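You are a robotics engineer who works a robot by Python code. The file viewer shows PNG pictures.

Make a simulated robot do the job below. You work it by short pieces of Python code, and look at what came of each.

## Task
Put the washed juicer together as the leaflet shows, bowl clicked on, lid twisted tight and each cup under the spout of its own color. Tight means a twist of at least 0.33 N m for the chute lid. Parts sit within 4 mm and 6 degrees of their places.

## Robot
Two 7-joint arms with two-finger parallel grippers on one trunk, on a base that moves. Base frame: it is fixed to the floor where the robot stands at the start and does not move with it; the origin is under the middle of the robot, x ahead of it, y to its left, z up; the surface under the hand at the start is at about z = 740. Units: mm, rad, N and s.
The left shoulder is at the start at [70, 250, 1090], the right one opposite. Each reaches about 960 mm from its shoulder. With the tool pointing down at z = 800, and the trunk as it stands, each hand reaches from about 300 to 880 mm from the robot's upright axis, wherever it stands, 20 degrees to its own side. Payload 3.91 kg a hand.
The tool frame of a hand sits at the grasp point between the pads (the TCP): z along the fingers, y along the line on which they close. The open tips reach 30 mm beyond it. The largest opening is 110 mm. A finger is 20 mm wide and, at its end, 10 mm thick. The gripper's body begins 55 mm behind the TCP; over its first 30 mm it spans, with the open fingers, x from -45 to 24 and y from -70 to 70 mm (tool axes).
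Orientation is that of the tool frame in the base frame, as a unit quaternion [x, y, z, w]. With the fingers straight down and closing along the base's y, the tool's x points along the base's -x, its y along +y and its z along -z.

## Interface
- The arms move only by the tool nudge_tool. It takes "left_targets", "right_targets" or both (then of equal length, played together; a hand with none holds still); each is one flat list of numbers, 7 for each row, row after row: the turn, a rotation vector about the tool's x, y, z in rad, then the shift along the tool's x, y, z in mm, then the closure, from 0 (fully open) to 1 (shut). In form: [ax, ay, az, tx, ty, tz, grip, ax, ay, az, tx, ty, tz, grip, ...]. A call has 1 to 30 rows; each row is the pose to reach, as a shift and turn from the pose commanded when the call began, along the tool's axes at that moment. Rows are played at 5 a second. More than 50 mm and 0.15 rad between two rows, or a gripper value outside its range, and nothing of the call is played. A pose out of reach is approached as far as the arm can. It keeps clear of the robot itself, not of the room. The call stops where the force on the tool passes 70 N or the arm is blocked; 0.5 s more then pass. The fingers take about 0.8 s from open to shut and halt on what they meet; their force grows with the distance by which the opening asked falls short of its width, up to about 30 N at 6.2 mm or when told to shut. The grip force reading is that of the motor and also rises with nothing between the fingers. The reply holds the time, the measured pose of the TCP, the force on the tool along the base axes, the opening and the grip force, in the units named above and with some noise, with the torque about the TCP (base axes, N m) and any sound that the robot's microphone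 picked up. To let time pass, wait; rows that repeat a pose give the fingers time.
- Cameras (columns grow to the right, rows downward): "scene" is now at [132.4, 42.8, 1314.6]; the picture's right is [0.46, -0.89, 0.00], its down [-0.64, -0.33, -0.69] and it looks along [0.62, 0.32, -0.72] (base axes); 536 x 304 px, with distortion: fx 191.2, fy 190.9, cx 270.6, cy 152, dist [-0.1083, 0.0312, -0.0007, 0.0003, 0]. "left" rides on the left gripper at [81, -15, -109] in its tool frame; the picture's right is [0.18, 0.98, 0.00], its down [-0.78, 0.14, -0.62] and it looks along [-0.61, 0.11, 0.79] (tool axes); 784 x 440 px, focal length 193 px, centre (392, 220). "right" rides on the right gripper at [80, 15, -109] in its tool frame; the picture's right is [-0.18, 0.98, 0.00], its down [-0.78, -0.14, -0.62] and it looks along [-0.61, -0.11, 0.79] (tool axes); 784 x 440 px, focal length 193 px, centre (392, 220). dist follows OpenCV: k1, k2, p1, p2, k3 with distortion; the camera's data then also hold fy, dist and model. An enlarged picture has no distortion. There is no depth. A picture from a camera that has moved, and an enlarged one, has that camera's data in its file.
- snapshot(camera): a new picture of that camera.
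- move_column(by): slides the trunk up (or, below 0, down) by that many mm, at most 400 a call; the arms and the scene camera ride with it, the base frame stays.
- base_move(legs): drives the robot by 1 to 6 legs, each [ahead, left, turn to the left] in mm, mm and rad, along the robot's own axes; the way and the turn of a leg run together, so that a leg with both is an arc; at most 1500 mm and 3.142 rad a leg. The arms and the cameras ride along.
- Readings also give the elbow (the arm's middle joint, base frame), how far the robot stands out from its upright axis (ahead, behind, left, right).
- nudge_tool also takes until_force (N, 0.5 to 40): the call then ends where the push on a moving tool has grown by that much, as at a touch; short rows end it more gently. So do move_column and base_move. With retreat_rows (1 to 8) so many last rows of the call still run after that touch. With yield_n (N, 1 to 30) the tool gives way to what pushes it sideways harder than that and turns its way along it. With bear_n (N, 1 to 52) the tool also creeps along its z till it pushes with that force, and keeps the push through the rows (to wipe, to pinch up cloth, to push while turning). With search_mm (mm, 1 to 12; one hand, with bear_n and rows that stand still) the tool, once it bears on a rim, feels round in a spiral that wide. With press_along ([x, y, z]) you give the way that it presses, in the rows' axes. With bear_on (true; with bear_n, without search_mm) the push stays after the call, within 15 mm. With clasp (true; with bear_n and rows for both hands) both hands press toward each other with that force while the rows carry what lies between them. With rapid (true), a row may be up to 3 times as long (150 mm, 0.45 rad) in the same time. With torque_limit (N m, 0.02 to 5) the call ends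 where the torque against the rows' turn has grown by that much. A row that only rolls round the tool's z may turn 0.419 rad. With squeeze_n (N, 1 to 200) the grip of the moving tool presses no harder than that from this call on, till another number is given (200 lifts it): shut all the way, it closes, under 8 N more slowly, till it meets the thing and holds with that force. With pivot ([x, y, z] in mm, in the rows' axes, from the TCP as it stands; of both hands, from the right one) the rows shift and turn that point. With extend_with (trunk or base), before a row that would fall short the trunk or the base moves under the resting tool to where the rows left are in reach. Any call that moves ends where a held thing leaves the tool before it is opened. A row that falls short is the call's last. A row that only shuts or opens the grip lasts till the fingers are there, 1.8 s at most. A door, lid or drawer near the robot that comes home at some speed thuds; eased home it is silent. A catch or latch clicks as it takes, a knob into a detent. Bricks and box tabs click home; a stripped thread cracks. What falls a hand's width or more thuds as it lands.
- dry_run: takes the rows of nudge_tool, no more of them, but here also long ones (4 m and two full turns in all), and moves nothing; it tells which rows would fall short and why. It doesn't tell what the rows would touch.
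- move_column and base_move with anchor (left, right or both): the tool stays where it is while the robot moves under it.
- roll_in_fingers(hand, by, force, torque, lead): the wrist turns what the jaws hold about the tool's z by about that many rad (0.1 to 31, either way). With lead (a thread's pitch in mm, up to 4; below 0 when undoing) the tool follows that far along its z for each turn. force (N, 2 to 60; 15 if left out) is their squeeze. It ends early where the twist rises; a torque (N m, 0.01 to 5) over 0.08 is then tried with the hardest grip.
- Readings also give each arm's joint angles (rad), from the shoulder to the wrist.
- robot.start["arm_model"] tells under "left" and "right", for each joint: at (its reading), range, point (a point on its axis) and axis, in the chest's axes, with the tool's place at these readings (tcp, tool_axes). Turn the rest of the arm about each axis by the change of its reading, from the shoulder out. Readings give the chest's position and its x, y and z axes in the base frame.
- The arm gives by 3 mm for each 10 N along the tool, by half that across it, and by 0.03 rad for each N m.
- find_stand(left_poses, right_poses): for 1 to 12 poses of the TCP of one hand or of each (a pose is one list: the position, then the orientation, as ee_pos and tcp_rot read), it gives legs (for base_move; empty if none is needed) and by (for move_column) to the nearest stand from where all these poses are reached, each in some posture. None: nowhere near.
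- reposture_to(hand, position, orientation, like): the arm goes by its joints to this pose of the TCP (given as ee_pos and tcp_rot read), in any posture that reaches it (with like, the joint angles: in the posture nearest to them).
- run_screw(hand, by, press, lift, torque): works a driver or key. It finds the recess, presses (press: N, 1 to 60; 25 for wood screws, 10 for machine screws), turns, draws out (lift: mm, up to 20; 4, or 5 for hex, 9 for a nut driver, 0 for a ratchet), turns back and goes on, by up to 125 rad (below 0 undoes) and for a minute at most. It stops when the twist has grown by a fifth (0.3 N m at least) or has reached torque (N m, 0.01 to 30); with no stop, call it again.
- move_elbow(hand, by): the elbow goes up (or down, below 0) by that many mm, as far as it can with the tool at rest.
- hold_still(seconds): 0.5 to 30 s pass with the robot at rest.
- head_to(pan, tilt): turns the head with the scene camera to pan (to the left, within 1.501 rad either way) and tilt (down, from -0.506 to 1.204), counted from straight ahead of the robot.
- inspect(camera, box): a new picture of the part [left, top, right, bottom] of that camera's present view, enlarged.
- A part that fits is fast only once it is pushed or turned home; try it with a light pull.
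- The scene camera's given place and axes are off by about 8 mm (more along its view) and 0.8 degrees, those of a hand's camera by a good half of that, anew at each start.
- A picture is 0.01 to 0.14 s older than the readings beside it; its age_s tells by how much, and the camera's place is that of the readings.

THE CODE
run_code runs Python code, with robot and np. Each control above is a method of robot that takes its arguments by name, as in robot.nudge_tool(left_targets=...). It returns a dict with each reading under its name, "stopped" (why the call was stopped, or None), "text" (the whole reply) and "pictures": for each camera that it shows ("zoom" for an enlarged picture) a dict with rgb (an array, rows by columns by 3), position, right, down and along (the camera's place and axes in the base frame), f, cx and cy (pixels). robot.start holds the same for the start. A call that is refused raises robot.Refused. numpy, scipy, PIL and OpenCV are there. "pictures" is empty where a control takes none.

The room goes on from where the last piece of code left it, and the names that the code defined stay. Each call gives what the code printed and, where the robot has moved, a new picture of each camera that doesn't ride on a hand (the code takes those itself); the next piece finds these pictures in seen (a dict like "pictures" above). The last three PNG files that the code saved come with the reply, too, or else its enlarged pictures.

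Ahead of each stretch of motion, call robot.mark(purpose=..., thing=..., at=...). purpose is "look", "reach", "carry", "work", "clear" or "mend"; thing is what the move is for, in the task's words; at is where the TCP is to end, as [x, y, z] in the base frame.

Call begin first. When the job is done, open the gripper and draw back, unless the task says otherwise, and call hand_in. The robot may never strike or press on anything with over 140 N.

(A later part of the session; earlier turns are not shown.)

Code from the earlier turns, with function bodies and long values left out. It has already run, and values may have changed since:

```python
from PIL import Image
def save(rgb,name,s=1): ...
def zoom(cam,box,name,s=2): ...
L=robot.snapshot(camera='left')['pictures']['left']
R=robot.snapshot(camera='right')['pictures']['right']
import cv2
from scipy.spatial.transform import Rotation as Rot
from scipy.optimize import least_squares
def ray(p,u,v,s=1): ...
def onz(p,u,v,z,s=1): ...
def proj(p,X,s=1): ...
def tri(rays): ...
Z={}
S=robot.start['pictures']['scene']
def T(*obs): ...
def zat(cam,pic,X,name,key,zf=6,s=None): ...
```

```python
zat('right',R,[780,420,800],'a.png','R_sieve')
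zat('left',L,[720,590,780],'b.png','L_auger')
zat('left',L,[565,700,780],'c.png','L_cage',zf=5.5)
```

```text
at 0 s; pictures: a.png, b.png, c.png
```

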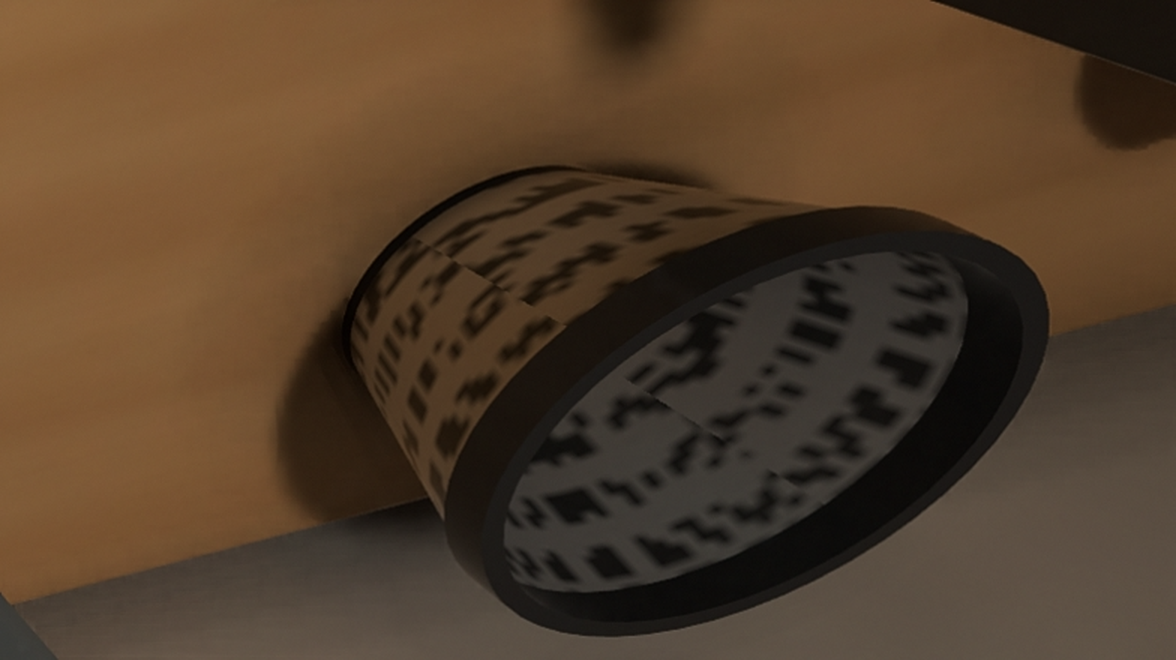

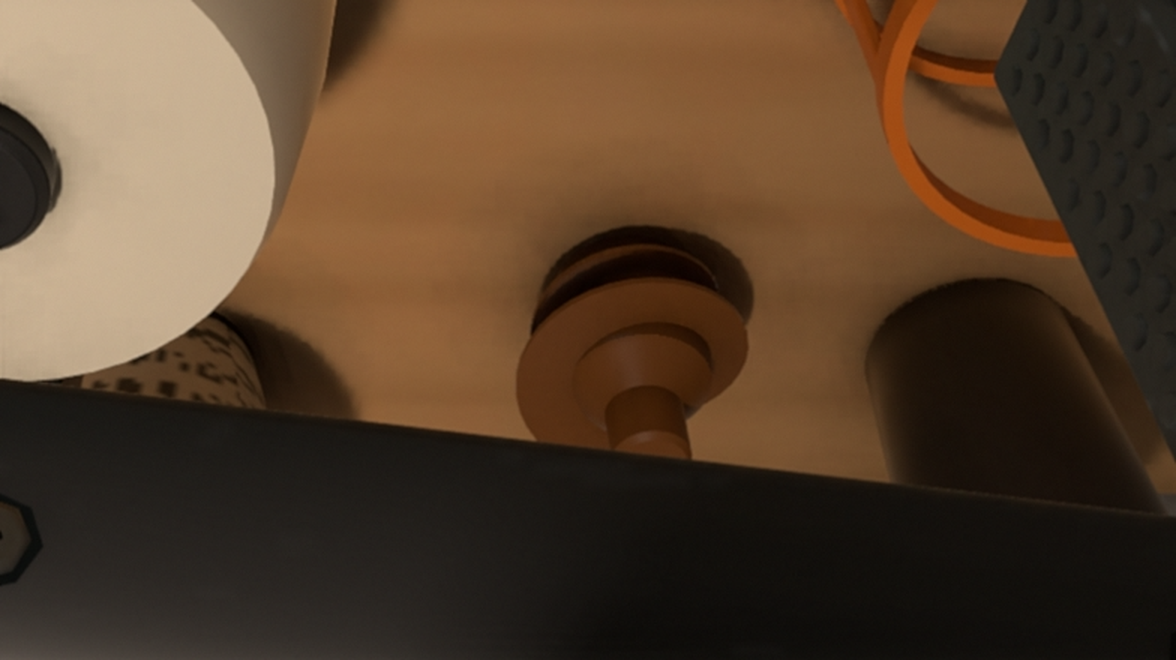

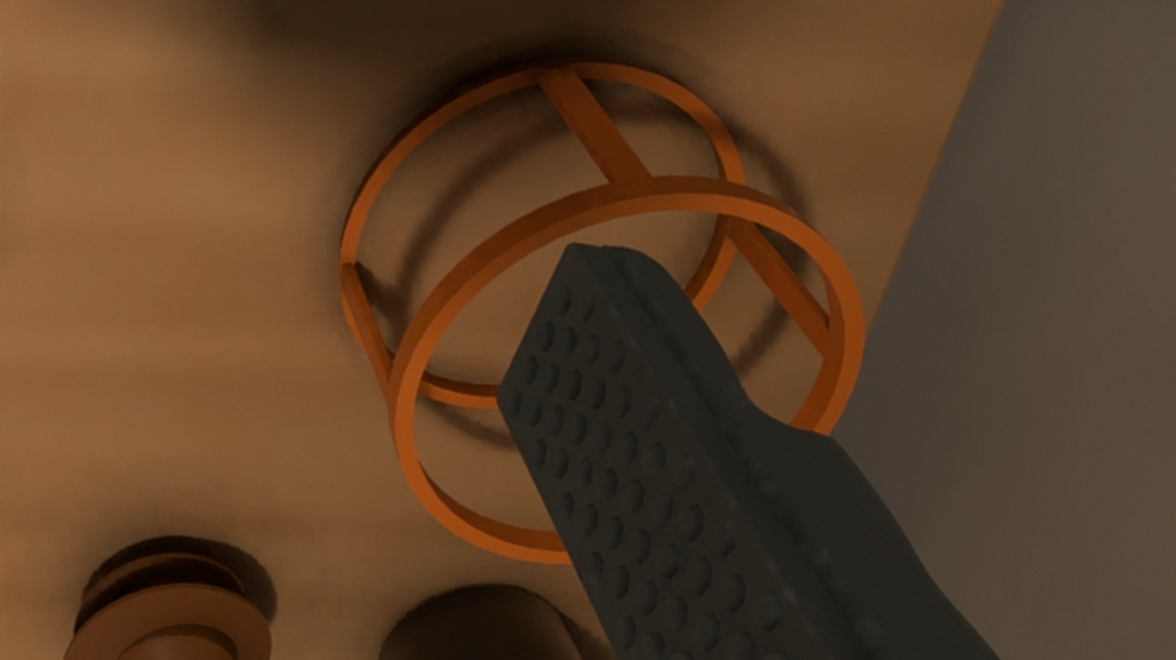

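```python
zat('scene',S,[428,264,770],'a.png','S_fun')
zat('scene',S,[430,447,795],'b.png','S_push')
zat('scene',S,[565,700,780],'c.png','S_cage')
```

```text
at 0 s; pictures: a.png, b.png, c.png
```

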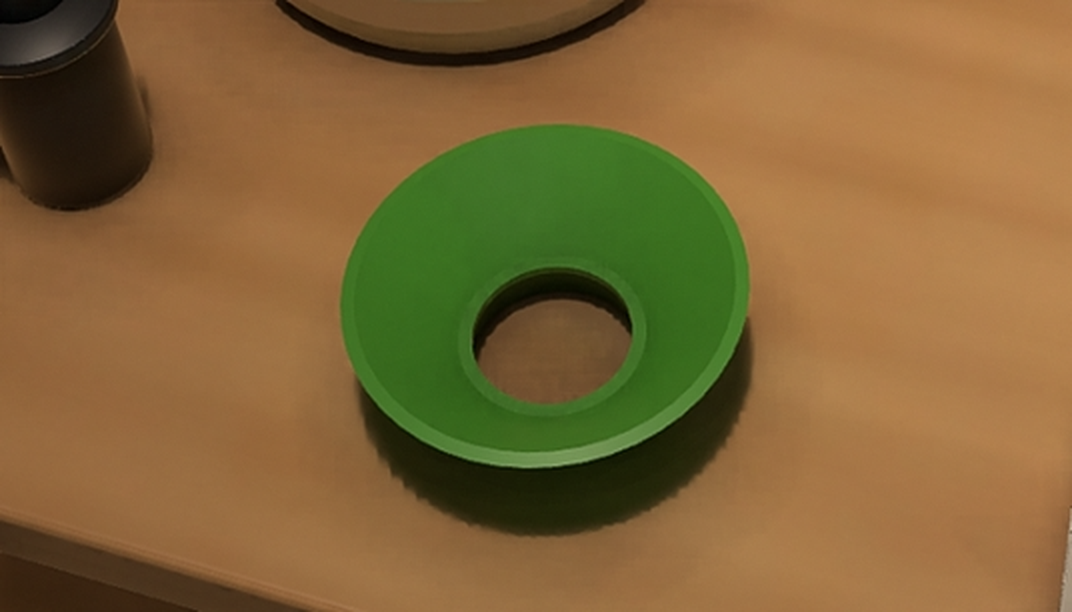

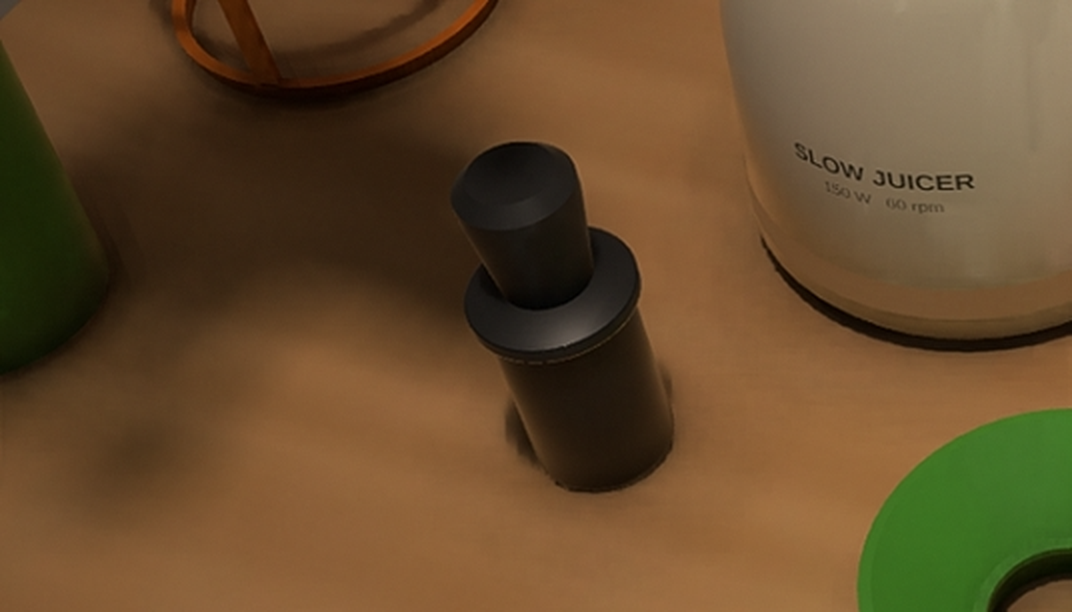

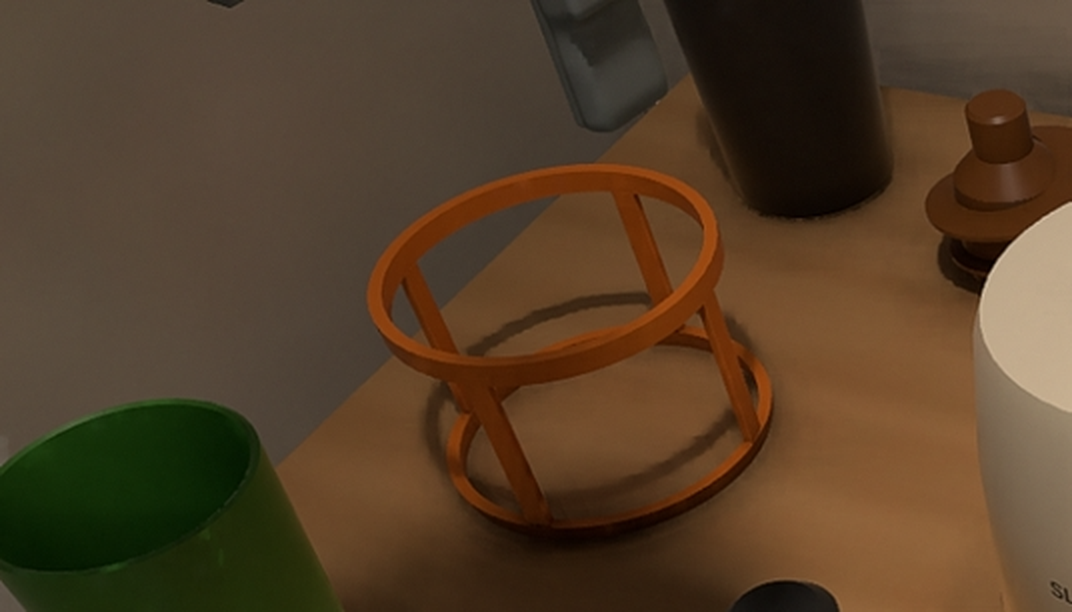

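```python
zat('left',L,[428,264,770],'a.png','L_fun',zf=5.5)
zat('left',L,[430,447,795],'b.png','L_push')
zat('left',L,[378,682,820],'c.png','L_gcup')
```

```text
at 0 s; pictures: a.png, b.png, c.png
```

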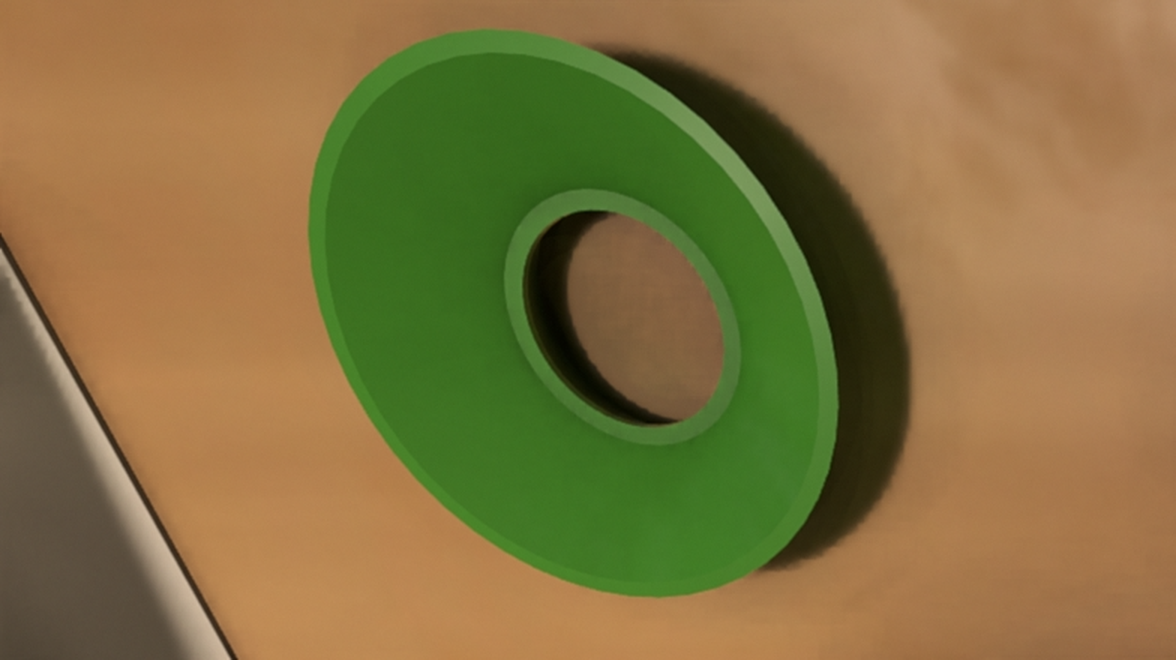

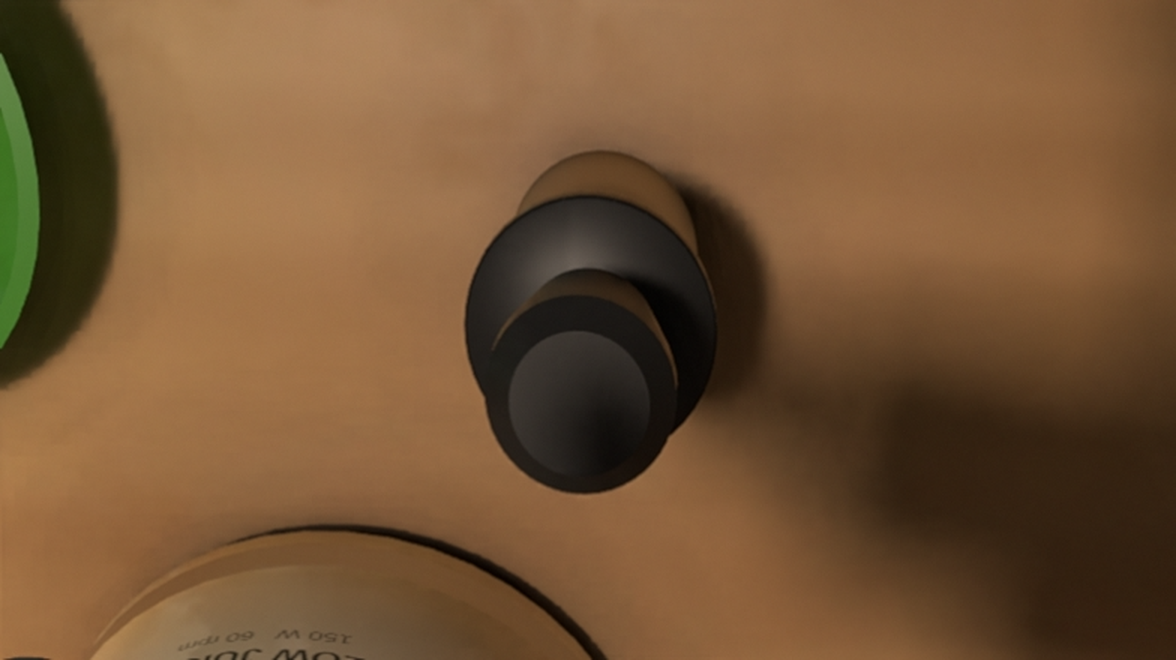

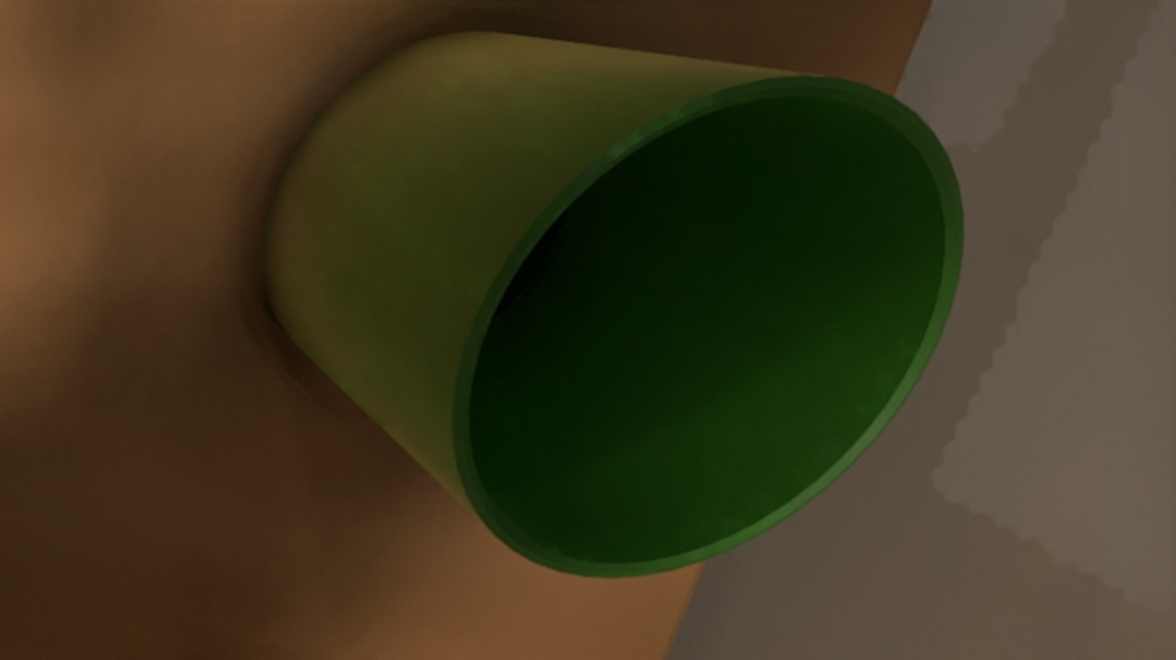

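```python
from scipy.ndimage import map_coordinates, gaussian_filter
from PIL import ImageDraw
def sc(p): return 2 if p['rgb'].shape[1]==536 else 1.5
def ellfit(P):
    (cx,cy),(a,b),an=cv2.fitEllipseDirect(np.array(P,np.float32)); return cx,cy,a/2,b/2,np.radians(an)
def ellpts(e,t):
    cx,cy,a,b,an=e; c,s=np.cos(an),np.sin(an)
    x,y=a*np.cos(t),b*np.sin(t); nx,ny=b*np.cos(t),a*np.sin(t); n=np.hypot(nx,ny); nx/=n;ny/=n
    return np.stack([cx+c*x-s*y,cy+s*x+c*y],1),np.stack([c*nx-s*ny,s*nx+c*ny],1)
def edges(p,P,N,w):
    if 'g' not in p: p['g']=[gaussian_filter(np.sqrt(p['rgb'][...,c].astype(float)+4),0.8) for c in range(3)]
    ts=np.arange(-w,w+.01,.25); out=[];st=[]
    for q,n in zip(P,N):
        tt=np.array([-n[1],n[0]]); g=0
        for c in range(3):
            v=0
            for k in (-1.5,0,1.5):
                X=q+ts[:,None]*n+k*tt-0.5
                v=v+map_coordinates(p['g'][c],[X[:,1],X[:,0]],order=3,mode='nearest',prefilter=False)
            g=g+np.gradient(v)**2
        i=int(np.argmax(g[1:-1]))+1
        out.append(q+ts[i]*n); st.append(np.sqrt(g[i]) if 1<i<len(ts)-2 else 0)
    return np.array(out),np.array(st)
def snap(p,pts,w=3.5,near=40):
    s=sc(p); P0=np.array(pts,float)/s; e=ellfit(P0); H,W=p['rgb'].shape[:2]
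    for it,ww in enumerate((w,min(w,2.5),1.75)):
        P,N=ellpts(e,np.linspace(0,2*np.pi,120,endpoint=False))
        ok=(np.min(np.linalg.norm(P[:,None]-P0[None],axis=2),1)<near/s)&(P[:,0]>3)&(P[:,0]<W-3)&(P[:,1]>3)&(P[:,1]<H-3)
        Q,st=edges(p,P[ok],N[ok],ww); Q=Q[st>0.2*np.median(st)+1e-6]
        for k in range(2):
            e=ellfit(Q); E,_=ellpts(e,np.linspace(0,2*np.pi,3000))
            d=np.min(np.linalg.norm(Q[:,None]-E[None],axis=2),1); Q=Q[d<max(0.6,2.5*np.median(d))]
    return Q
OBS=[]; PTS=[]
def camof(k): return {'S':'scene','L':'left','R':'right'}[k[0]]
def oc(k,name,pts,w=3.5,do=True,near=40):
    Q=snap(Z[k],pts,w,near) if do else np.array(pts,float)/sc(Z[k])
    OBS[:]=[o for o in OBS if (o[0],o[1])!=(k,name)]
    OBS.append((k,name,Q))
def op(k,name,uv): 
    PTS[:]=[o for o in PTS if (o[0],o[1])!=(k,name)]
    PTS.append((k,name,np.array(uv,float)/sc(Z[k])))
oc('S_top','base.top',[(310,403),(330,345),(400,284),(480,256),(560,250),(680,273),(740,325),(755,372),(700,463),(600,509),(510,521),(400,501),(335,457)],5)
oc('L_top','base.top',[(480,97),(540,93),(650,107),(780,170),(870,265),(898,370),(870,480),(780,552),(660,579),(480,552),(380,500),(320,432)],5)
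oc('R_top','base.top',[(700,12),(600,89),(500,206),(435,315),(418,390),(440,455),(520,479),(620,463),(760,390),(900,275),(1000,158),(1050,45)],5)
oc('S_fun','fun.top',[(341,305),(365,225),(450,150),(560,124),(670,152),(735,225),(749,290),(720,370),(640,440),(530,468),(420,440),(360,375)],5)
oc('L_fun','fun.top',[(309,230),(340,110),(410,46),(490,29),(600,55),(720,135),(805,260),(838,400),(815,505),(750,575),(650,597),(520,560),(410,470),(335,345)],5)
oc('S_fun','fun.hole',[(473,340),(495,293),(555,267),(615,288),(633,330),(610,380),(548,405),(490,382)],3)
oc('L_fun','fun.hole',[(523,283),(540,232),(592,210),(660,235),(710,295),(724,355),(705,408),(655,425),(585,398),(540,342)],3)
oc('S_cage','cage.top',[(367,300),(385,250),(460,196),(590,163),(680,181),(718,232),(700,277),(630,330),(500,365),(410,352)],3)
oc('L_cage','cage.top',[(393,425),(420,340),(500,262),(600,206),(690,193),(790,215),(850,280),(863,340),(840,415),(420,505),(480,549),(555,564)],3)
oc('S_top','sieve.top',[(655,118),(700,101),(765,95),(850,113),(895,160),(890,200),(840,237),(740,258),(670,248)],3)
oc('R_sieve','sieve.top',[(483,545),(510,460),(600,360),(750,270),(900,231),(1000,250),(1048,315),(1020,410),(900,530),(750,608),(610,636),(510,605)],3)
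oc('Sleft','gcup.top',[(232,295),(255,255),(310,222),(365,214),(410,228),(418,252),(390,295),(310,329),(255,322)],2.5)
oc('L_gcup','gcup.top',[(456,420),(490,295),(580,178),(700,102),(810,76),(910,110),(963,220),(935,350),(850,470),(730,551),(610,577),(500,535)],4)
oc('Rbowl','bowl.top',[(301,487),(325,415),(400,370),(490,357),(600,383),(675,445),(699,510),(320,548),(352,582)],3)
oc('Lbowl','bowl.top',[(75,355),(100,318),(180,303),(300,321),(420,372),(510,445),(532,500),(500,540),(430,549),(320,529),(200,479),(110,412)],3)
oc('Rbowl','bowl.hole',[(481,338),(495,312),(528,301),(565,313),(582,343),(568,369),(533,380),(497,368)],2.5)
oc('Lbowl','bowl.hole',[(474,247),(483,233),(502,229),(545,243),(578,268),(584,283),(575,295),(555,297),(512,283),(485,263)],2.5)
oc('Rlid','lid.top',[(512,488),(530,445),(575,418),(615,412),(660,428),(675,462),(655,508),(615,532),(575,538),(530,522)],2.5)
oc('Rlid','lid.disc',[(335,375),(352,305),(410,238),(490,191),(580,173),(350,440),(400,492),(490,519)],3)
oc('Sback','kcup.top',[(95,140),(110,113),(150,92),(205,83),(255,94),(272,115),(255,145),(210,164),(160,170),(112,161)],2.5)
op('S_top','tip',(521,285));op('L_top','tip',(559,463));op('R_top','tip',(844,253))
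op('S_top','post',(612,66));op('R_top','post',(808,562))
op('S_push','ptop',(514,176));op('L_push','ptop',(579,403))
def ov(k,name,extra=None):
    p=Z[k]; s=sc(p); im=Image.fromarray((255*(p['rgb']/255.)**0.7).astype(np.uint8)).resize((int(p['rgb'].shape[1]*s),int(p['rgb'].shape[0]*s)),Image.LANCZOS); d=ImageDraw.Draw(im)
    for kk,n,Q in OBS:
        if kk==k:
            for q in Q*s: d.ellipse([q[0]-1.5,q[1]-1.5,q[0]+1.5,q[1]+1.5],fill=(0,255,255))
    if name: im.save(name)
    return im
def sheet(ims,name,cols=2,w=784):
    ims=[i.resize((w,int(w*i.height/i.width)),Image.LANCZOS) for i in ims]; h=max(i.height for i in ims)
    o=Image.new('RGB',(w*cols,h*((len(ims)+cols-1)//cols)))
    for j,i in enumerate(ims): o.paste(i,((j%cols)*w,(j//cols)*h))
    o.save(name)
sheet([ov(k,None) for k in ['S_top','L_top','R_top','S_fun','L_fun','S_cage']],'a.png')
sheet([ov(k,None) for k in ['L_cage','R_sieve','L_gcup','Rbowl','Lbowl','Rlid']],'b.png')
```

```text
at 0 s; pictures: a.png, b.png
```

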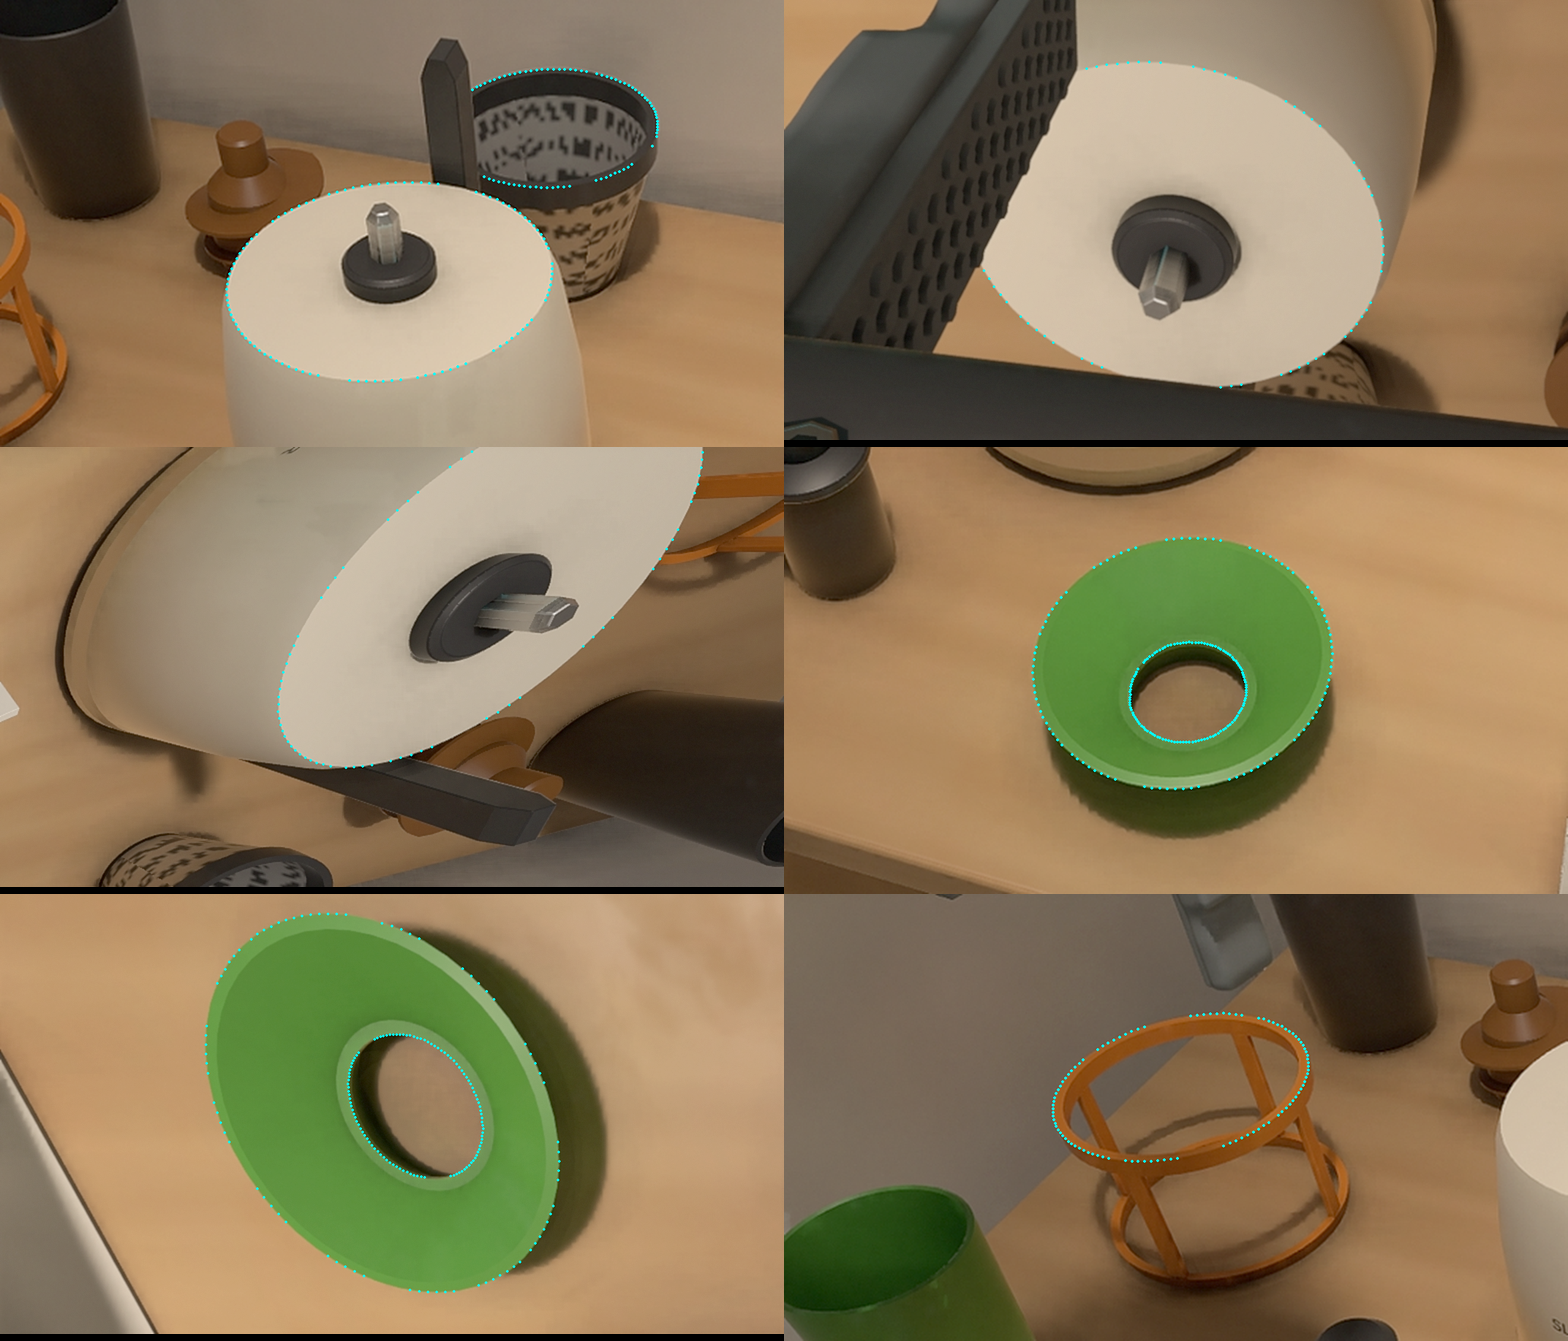

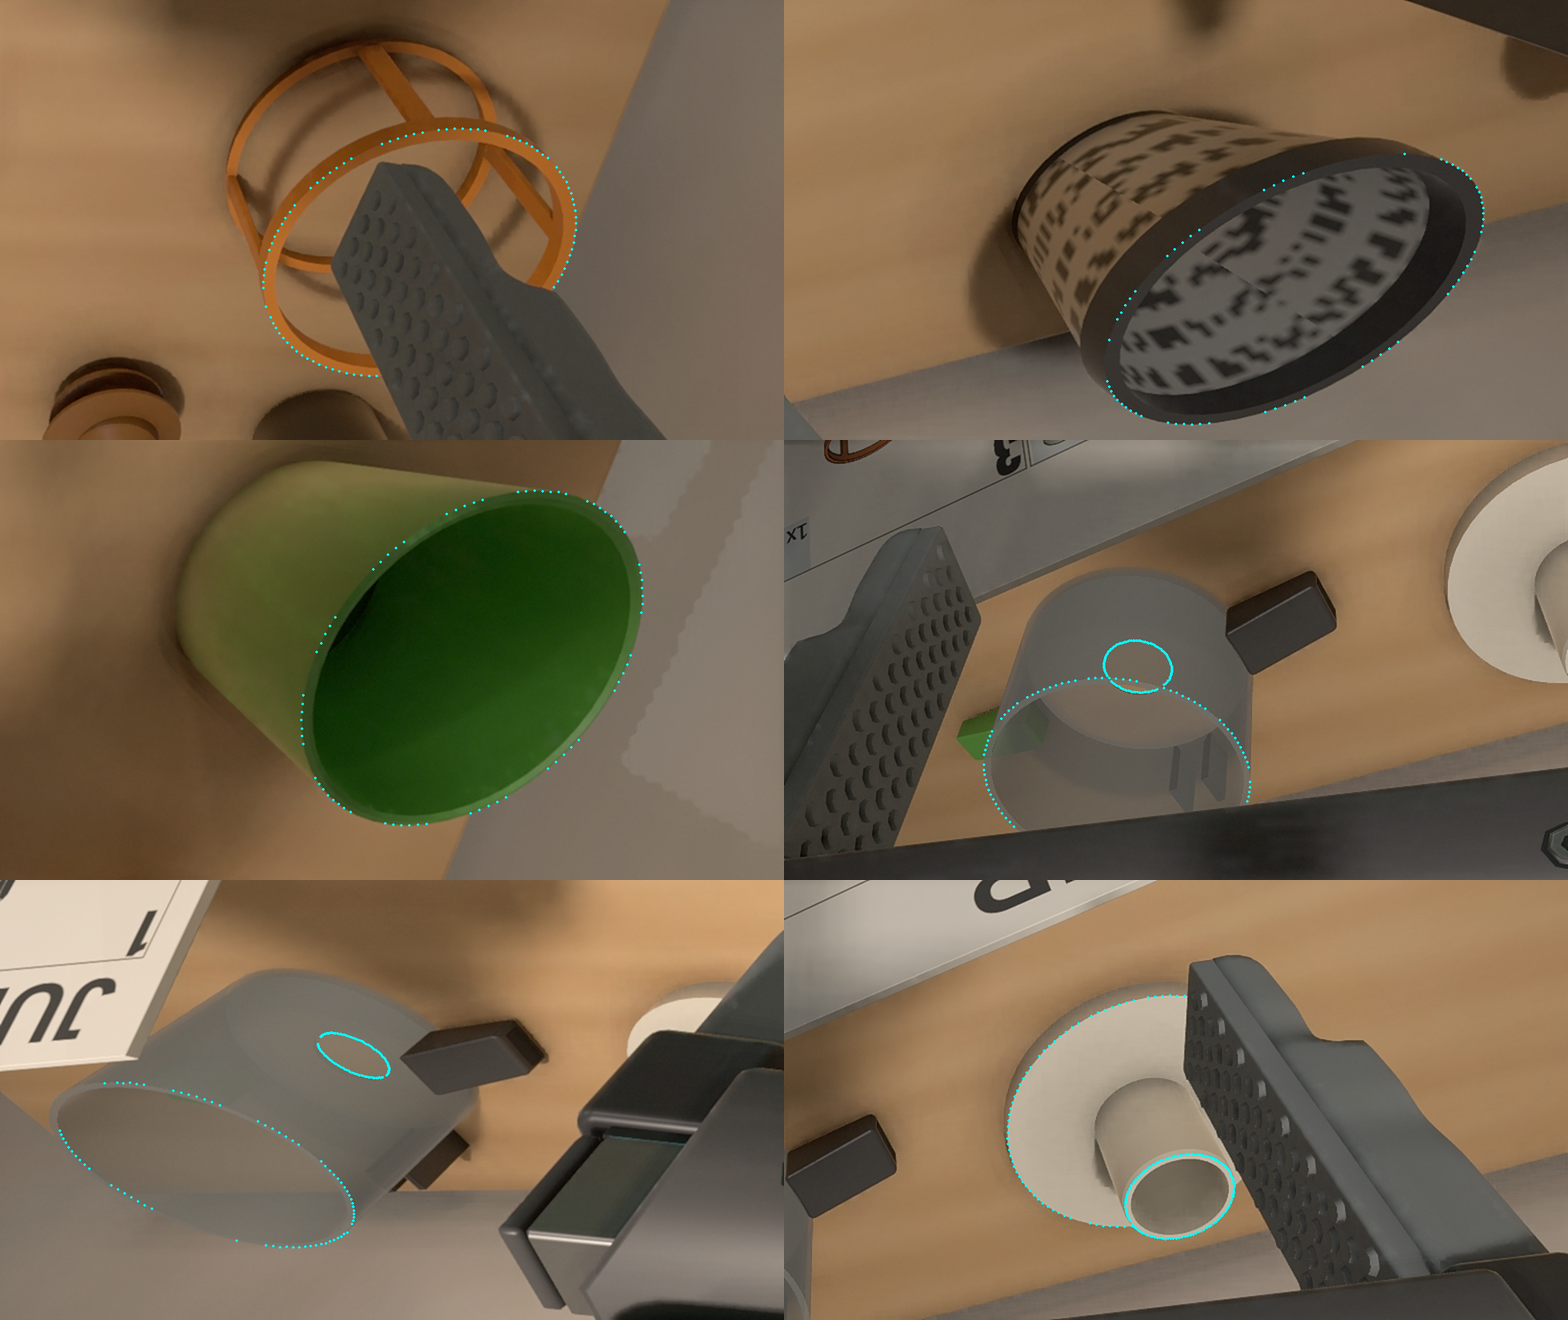

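```python
CAM={c:np.zeros(6) for c in ('scene','left','right')}
PERR={}   # per-shot small pose errors
def fix(p,cam,e=None,e2=None):
    e=CAM[cam] if e is None else e
    A=np.stack([p['right'],p['down'],p['along']],1).astype(float)
    U,_,Vt=np.linalg.svd(A); A=U@Vt
    q=dict(p); pos=np.array(p['position'])+A@e[:3]; B=A@Rot.from_rotvec(e[3:]/1000).as_matrix()
    if e2 is not None: pos=pos+e2[:3]; B=Rot.from_rotvec(e2[3:]/1000).as_matrix()@B
    q['position']=pos; q['right'],q['down'],q['along']=B.T
    return q
def F(k): return fix(Z[k],camof(k),None,PERR.get(shot(k)))
def shot(k): return (k[0],)+tuple(np.round(np.r_[Z[k]['position'],Z[k]['along']*100],0)) 
def circ_res(q,Q,c,r):
    d=q['along']+((Q[:,0]-q['cx'])/q['f'])[:,None]*q['right']+((Q[:,1]-q['cy'])/q['f'])[:,None]*q['down']
    t=(c[2]-q['position'][2])/d[:,2]; X=q['position']+d*t[:,None]
    v=X[:,:2]-c[:2]; n=np.linalg.norm(v,axis=1); u=v/n[:,None]
    C=np.c_[c[:2]+r*u,np.full(len(u),c[2])]; Tn=np.c_[-u[:,1],u[:,0],0*n]
    a=proj(q,C); b=proj(q,C+Tn*0.5)-a; b/=np.linalg.norm(b,axis=1)[:,None]
    return ((Q-a)[:,0]*b[:,1]-(Q-a)[:,1]*b[:,0])
G={'base':[587,398],'base.top':[890,60],'fun':[428,264],'fun.top':[780,55],'fun.hole':[750,23],'cage':[560,700],'cage.top':[815,55],
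'sieve':[780,420],'sieve.top':[830,50],'gcup':[378,680],'gcup.top':[855,43],'bowl':[835,-115],'bowl.top':[846,60],'bowl.hole':[745,18],
'lid':[806,134],'lid.top':[820,25],'lid.disc':[752,62],'kcup':[736,721],'kcup.top':[860,43],'tip':[587,398,923],'post':[662,407,957],'ptop':[430,447,847]}
G={k:np.array(v,float) for k,v in G.items()}
PRI=[('lid.disc',0,756,8),('kcup.top',0,858,6),('bowl.hole',0,743,2)]
def BA(extra=None,verbose=True,pershot=False):
    names=sorted({n for _,n,_ in OBS}|{n.split('.')[0] for _,n,_ in OBS}|{n for _,n,_ in PTS})
    shots=sorted({shot(k) for k,_,_ in OBS+PTS}) if pershot else []
    idx={};x0=[]
    for n in names: idx[n]=slice(len(x0),len(x0)+len(G[n])); x0+=list(G[n])
    for c in CAM: idx[c]=slice(len(x0),len(x0)+6); x0+=list(CAM[c])
    for s_ in shots: idx[s_]=slice(len(x0),len(x0)+6); x0+=list(PERR.get(s_,np.zeros(6)))
    sh={k:shot(k) for k,_,_ in OBS+PTS}
    def res(x,det=False):
        out=[];D=[]; qs={k:fix(Z[k],camof(k),x[idx[camof(k)]],x[idx[sh[k]]] if pershot else None) for k in sh}
        for k,n,Q in OBS:
            z,r=x[idx[n]]; e=circ_res(qs[k],Q,np.r_[x[idx[n.split('.')[0]]],z],r)
            out.append(e/0.5*np.sqrt(min(1,10/len(e)))); D.append((k,n,round(float(np.sqrt(np.mean(e**2))),2)))
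        for k,n,uv in PTS:
            e=proj(qs[k],x[idx[n]])[0]-uv; out.append(e/1.0); D.append((k,n,e))
        for c in CAM:
            m=1 if c=='scene' else .55
            out.append(x[idx[c]]/(m*np.array([4.5,4.5,7,8,8,8])))
        for s_ in shots: out.append(x[idx[s_]]/np.array([.4,.4,.4,1,1,1]))
        for n,i,v,s_ in PRI:
            if n in idx: out.append([(x[idx[n]][i]-v)/s_])
        if 'tip' in idx: out.append((x[idx['tip']][:2]-x[idx['base']])/0.2)
        if extra: out.append(extra(x,idx))
        return D if det else np.concatenate(out)
    so=least_squares(res,np.array(x0),loss='soft_l1',f_scale=2,max_nfev=40)
    sd=np.sqrt(np.diag(np.linalg.pinv(so.jac.T@so.jac)))
    for n in names: G[n]=so.x[idx[n]]
    for c in CAM: CAM[c]=so.x[idx[c]]
    for s_ in shots: PERR[s_]=so.x[idx[s_]]
    if verbose:
        for n in names+list(CAM): print(n,so.x[idx[n]],'+-',sd[idx[n]])
        print(res(so.x,True))
BA()
def pose(r,h): return np.array(r[h+'_ee_pos'],float),Rot.from_quat(r[h+'_tcp_rot'])
for h,k in (('left','L_cage'),('left','L_top'),('right','Rlid'),('right','Rbowl')):
    p0,R0=pose(robot.start,h)
    pts=np.array([[a,b,30] for a in (-10,10) for b in (-55,55)],float)
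    print(h,k,proj(Z[k],p0+R0.apply(pts),1.5).tolist(),'\n',proj(F(k),p0+R0.apply(pts),1.5).round(0).tolist())
```

```text
base [584.4 398.5] +- [2.3 2. ]
base.top [890.7  69.3] +- [1.7 0.4]
bowl [ 842.8 -119.2] +- [3.  2.9]
bowl.hole [743.7  19.5] +- [1.9 0.1]
bowl.top [839.9  68.5] +- [1.7 0.4]
cage [555.  685.8] +- [2.8 3. ]
cage.top [827.2  64.4] +- [2.  0.4]
fun [425.1 267.8] +- [2.2 1.8]
fun.hole [756.7  23.4] +- [2.  0.1]
fun.top [781.5  58.1] +- [1.9 0.3]
gcup [373.7 674.8] +- [2.8 2.9]
gcup.top [861.8  42.5] +- [2.  0.3]
kcup [746.6 743.3] +- [ 8.6 10. ]
kcup.top [858.   41.8] +- [6.  0.6]
lid [813.6 137.1] +- [6.  3.2]
lid.disc [756.   73.1] +- [8.  1.3]
lid.top [824.6  25.7] +- [6.8 0.5]
post [661.9 411.5 954.8] +- [2.5 2.5 1.8]
ptop [424.9 446.8 860.1] +- [2.3 2.1 2.1]
sieve [798.  444.3] +- [2.9 2.7]
sieve.top [830.9  58.3] +- [1.9 0.3]
tip [584.4 398.6 924.3] +- [2.3 2.  1.7]
scene [ 1.4 -1.8 -5.5 -0.2 -8.8  5.7] +- [2.2 1.7 3.5 1.2 2.8 2.7]
left [ 1.1 -0.5  6.2  6.7 -6.7  4.9] +- [2.1 1.8 2.6 1.2 2.3 2.8]
right [ -1.   -0.4  -0.9  -5.4   3.3 -10.7] +- [2.1 1.9 2.3 1.2 2.3 2.8]
[('S_top', 'base.top', 0.18), ('L_top', 'base.top', 0.28), ('R_top', 'base.top', 0.21), ('S_fun', 'fun.top', 0.17), ('L_fun', 'fun.top', 0.38), ('S_fun', 'fun.hole', 0.24), ('L_fun', 'fun.hole', 0.27), ('S_cage', 'cage.top', 0.28), ('L_cage', 'cage.top', 0.35), ('S_top', 'sieve.top', 0.15), ('R_sieve', 'sieve.top', 0.27), ('Sleft', 'gcup.top', 1.2), ('L_gcup', 'gcup.top', 0.25), ('Rbowl', 'bowl.top', 0.23), ('Lbowl', 'bowl.top', 0.89), ('Rbowl', 'bowl.hole', 0.64), ('Lbowl', 'bowl.hole', 1.02), ('Rlid', 'lid.top', 0.14), ('Rlid', 'lid.disc', 0.11), ('Sback', 'kcup.top', 0.59), ('S_top', 'tip', array([0.1, 0.8])), ('L_top', 'tip', array([-0.2,  0.5])), ('R_top', 'tip', array([-0. ,  0.1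])), ('S_top', 'post', array([0.1, 0.2])), ('R_top', 'post', array([0.1, 0.1])), ('S_push', 'ptop', array([-1.2,  1. ])), ('L_push', 'ptop', array([-0.3,  0.6]))]
left L_cage [[-617.8392101273813, 253.41699511930034], [425.2022960079207, 407.8953414920994], [-626.0155544001292, 70.23746106494632], [496.9994214665699, 250.33688494315024]] 
 [[-640.0, 265.0], [444.0, 420.0], [-652.0, 75.0], [518.0, 256.0]]
left L_top [[396.6856707136361, 114.99733179142959], [1539.748901269275, 284.2892694728425], [387.72526171402546, -85.74807357950993], [1618.4309610805421, 111.62185663755707]] 
 [[372.0, 128.0], [1560.0, 297.0], [359.0, -81.0], [1642.0, 117.0]]
right Rlid [[-405.5024022224185, 443.1513004072767], [562.2183275135213, 294.3284015750527], [-473.7219338550369, 295.00417874277593], [567.144861164086, 122.09930373849558]] 
 [[-400.0, 434.0], [566.0, 297.0], [-466.0, 286.0], [573.0, 126.0]]
right Rbowl [[254.49759777758152, 287.75130040727674], [1222.2183275135212, 138.9284015750527], [186.2780661449631, 139.60417874277593], [1227.1448611640863, -33.30069626150441]] 
 [[260.0, 279.0], [1226.0, 141.0], [194.0, 131.0], [1233.0, -29.0]]
at 0 s; pictures: none, as the robot has not moved
```

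```python
ims=[]
for h,pic,c in (('left',L,'L'),('right',R,'R')):
    p0,R0=pose(robot.start,h)
    for sg in (-1,1):
        k=f'{c}_f{"m" if sg<0 else "p"}'
        zat(h,pic,p0+R0.apply([0,sg*58,20]),None,k); ims.append(ov(k,None))
sheet(ims[:2],'a.png',1,1176); sheet(ims[2:],'b.png',1,1176)
ims=[]
for h in ('left','right'):
    p0,R0=pose(robot.start,h)
    zat('scene',S,p0+R0.apply([0,0,0]),None,'S_f'+h,zf=5); ims.append(ov('S_f'+h,None))
sheet(ims,'c.png',1,1072)
```

```text
at 0 s; pictures: a.png, b.png, c.png
```

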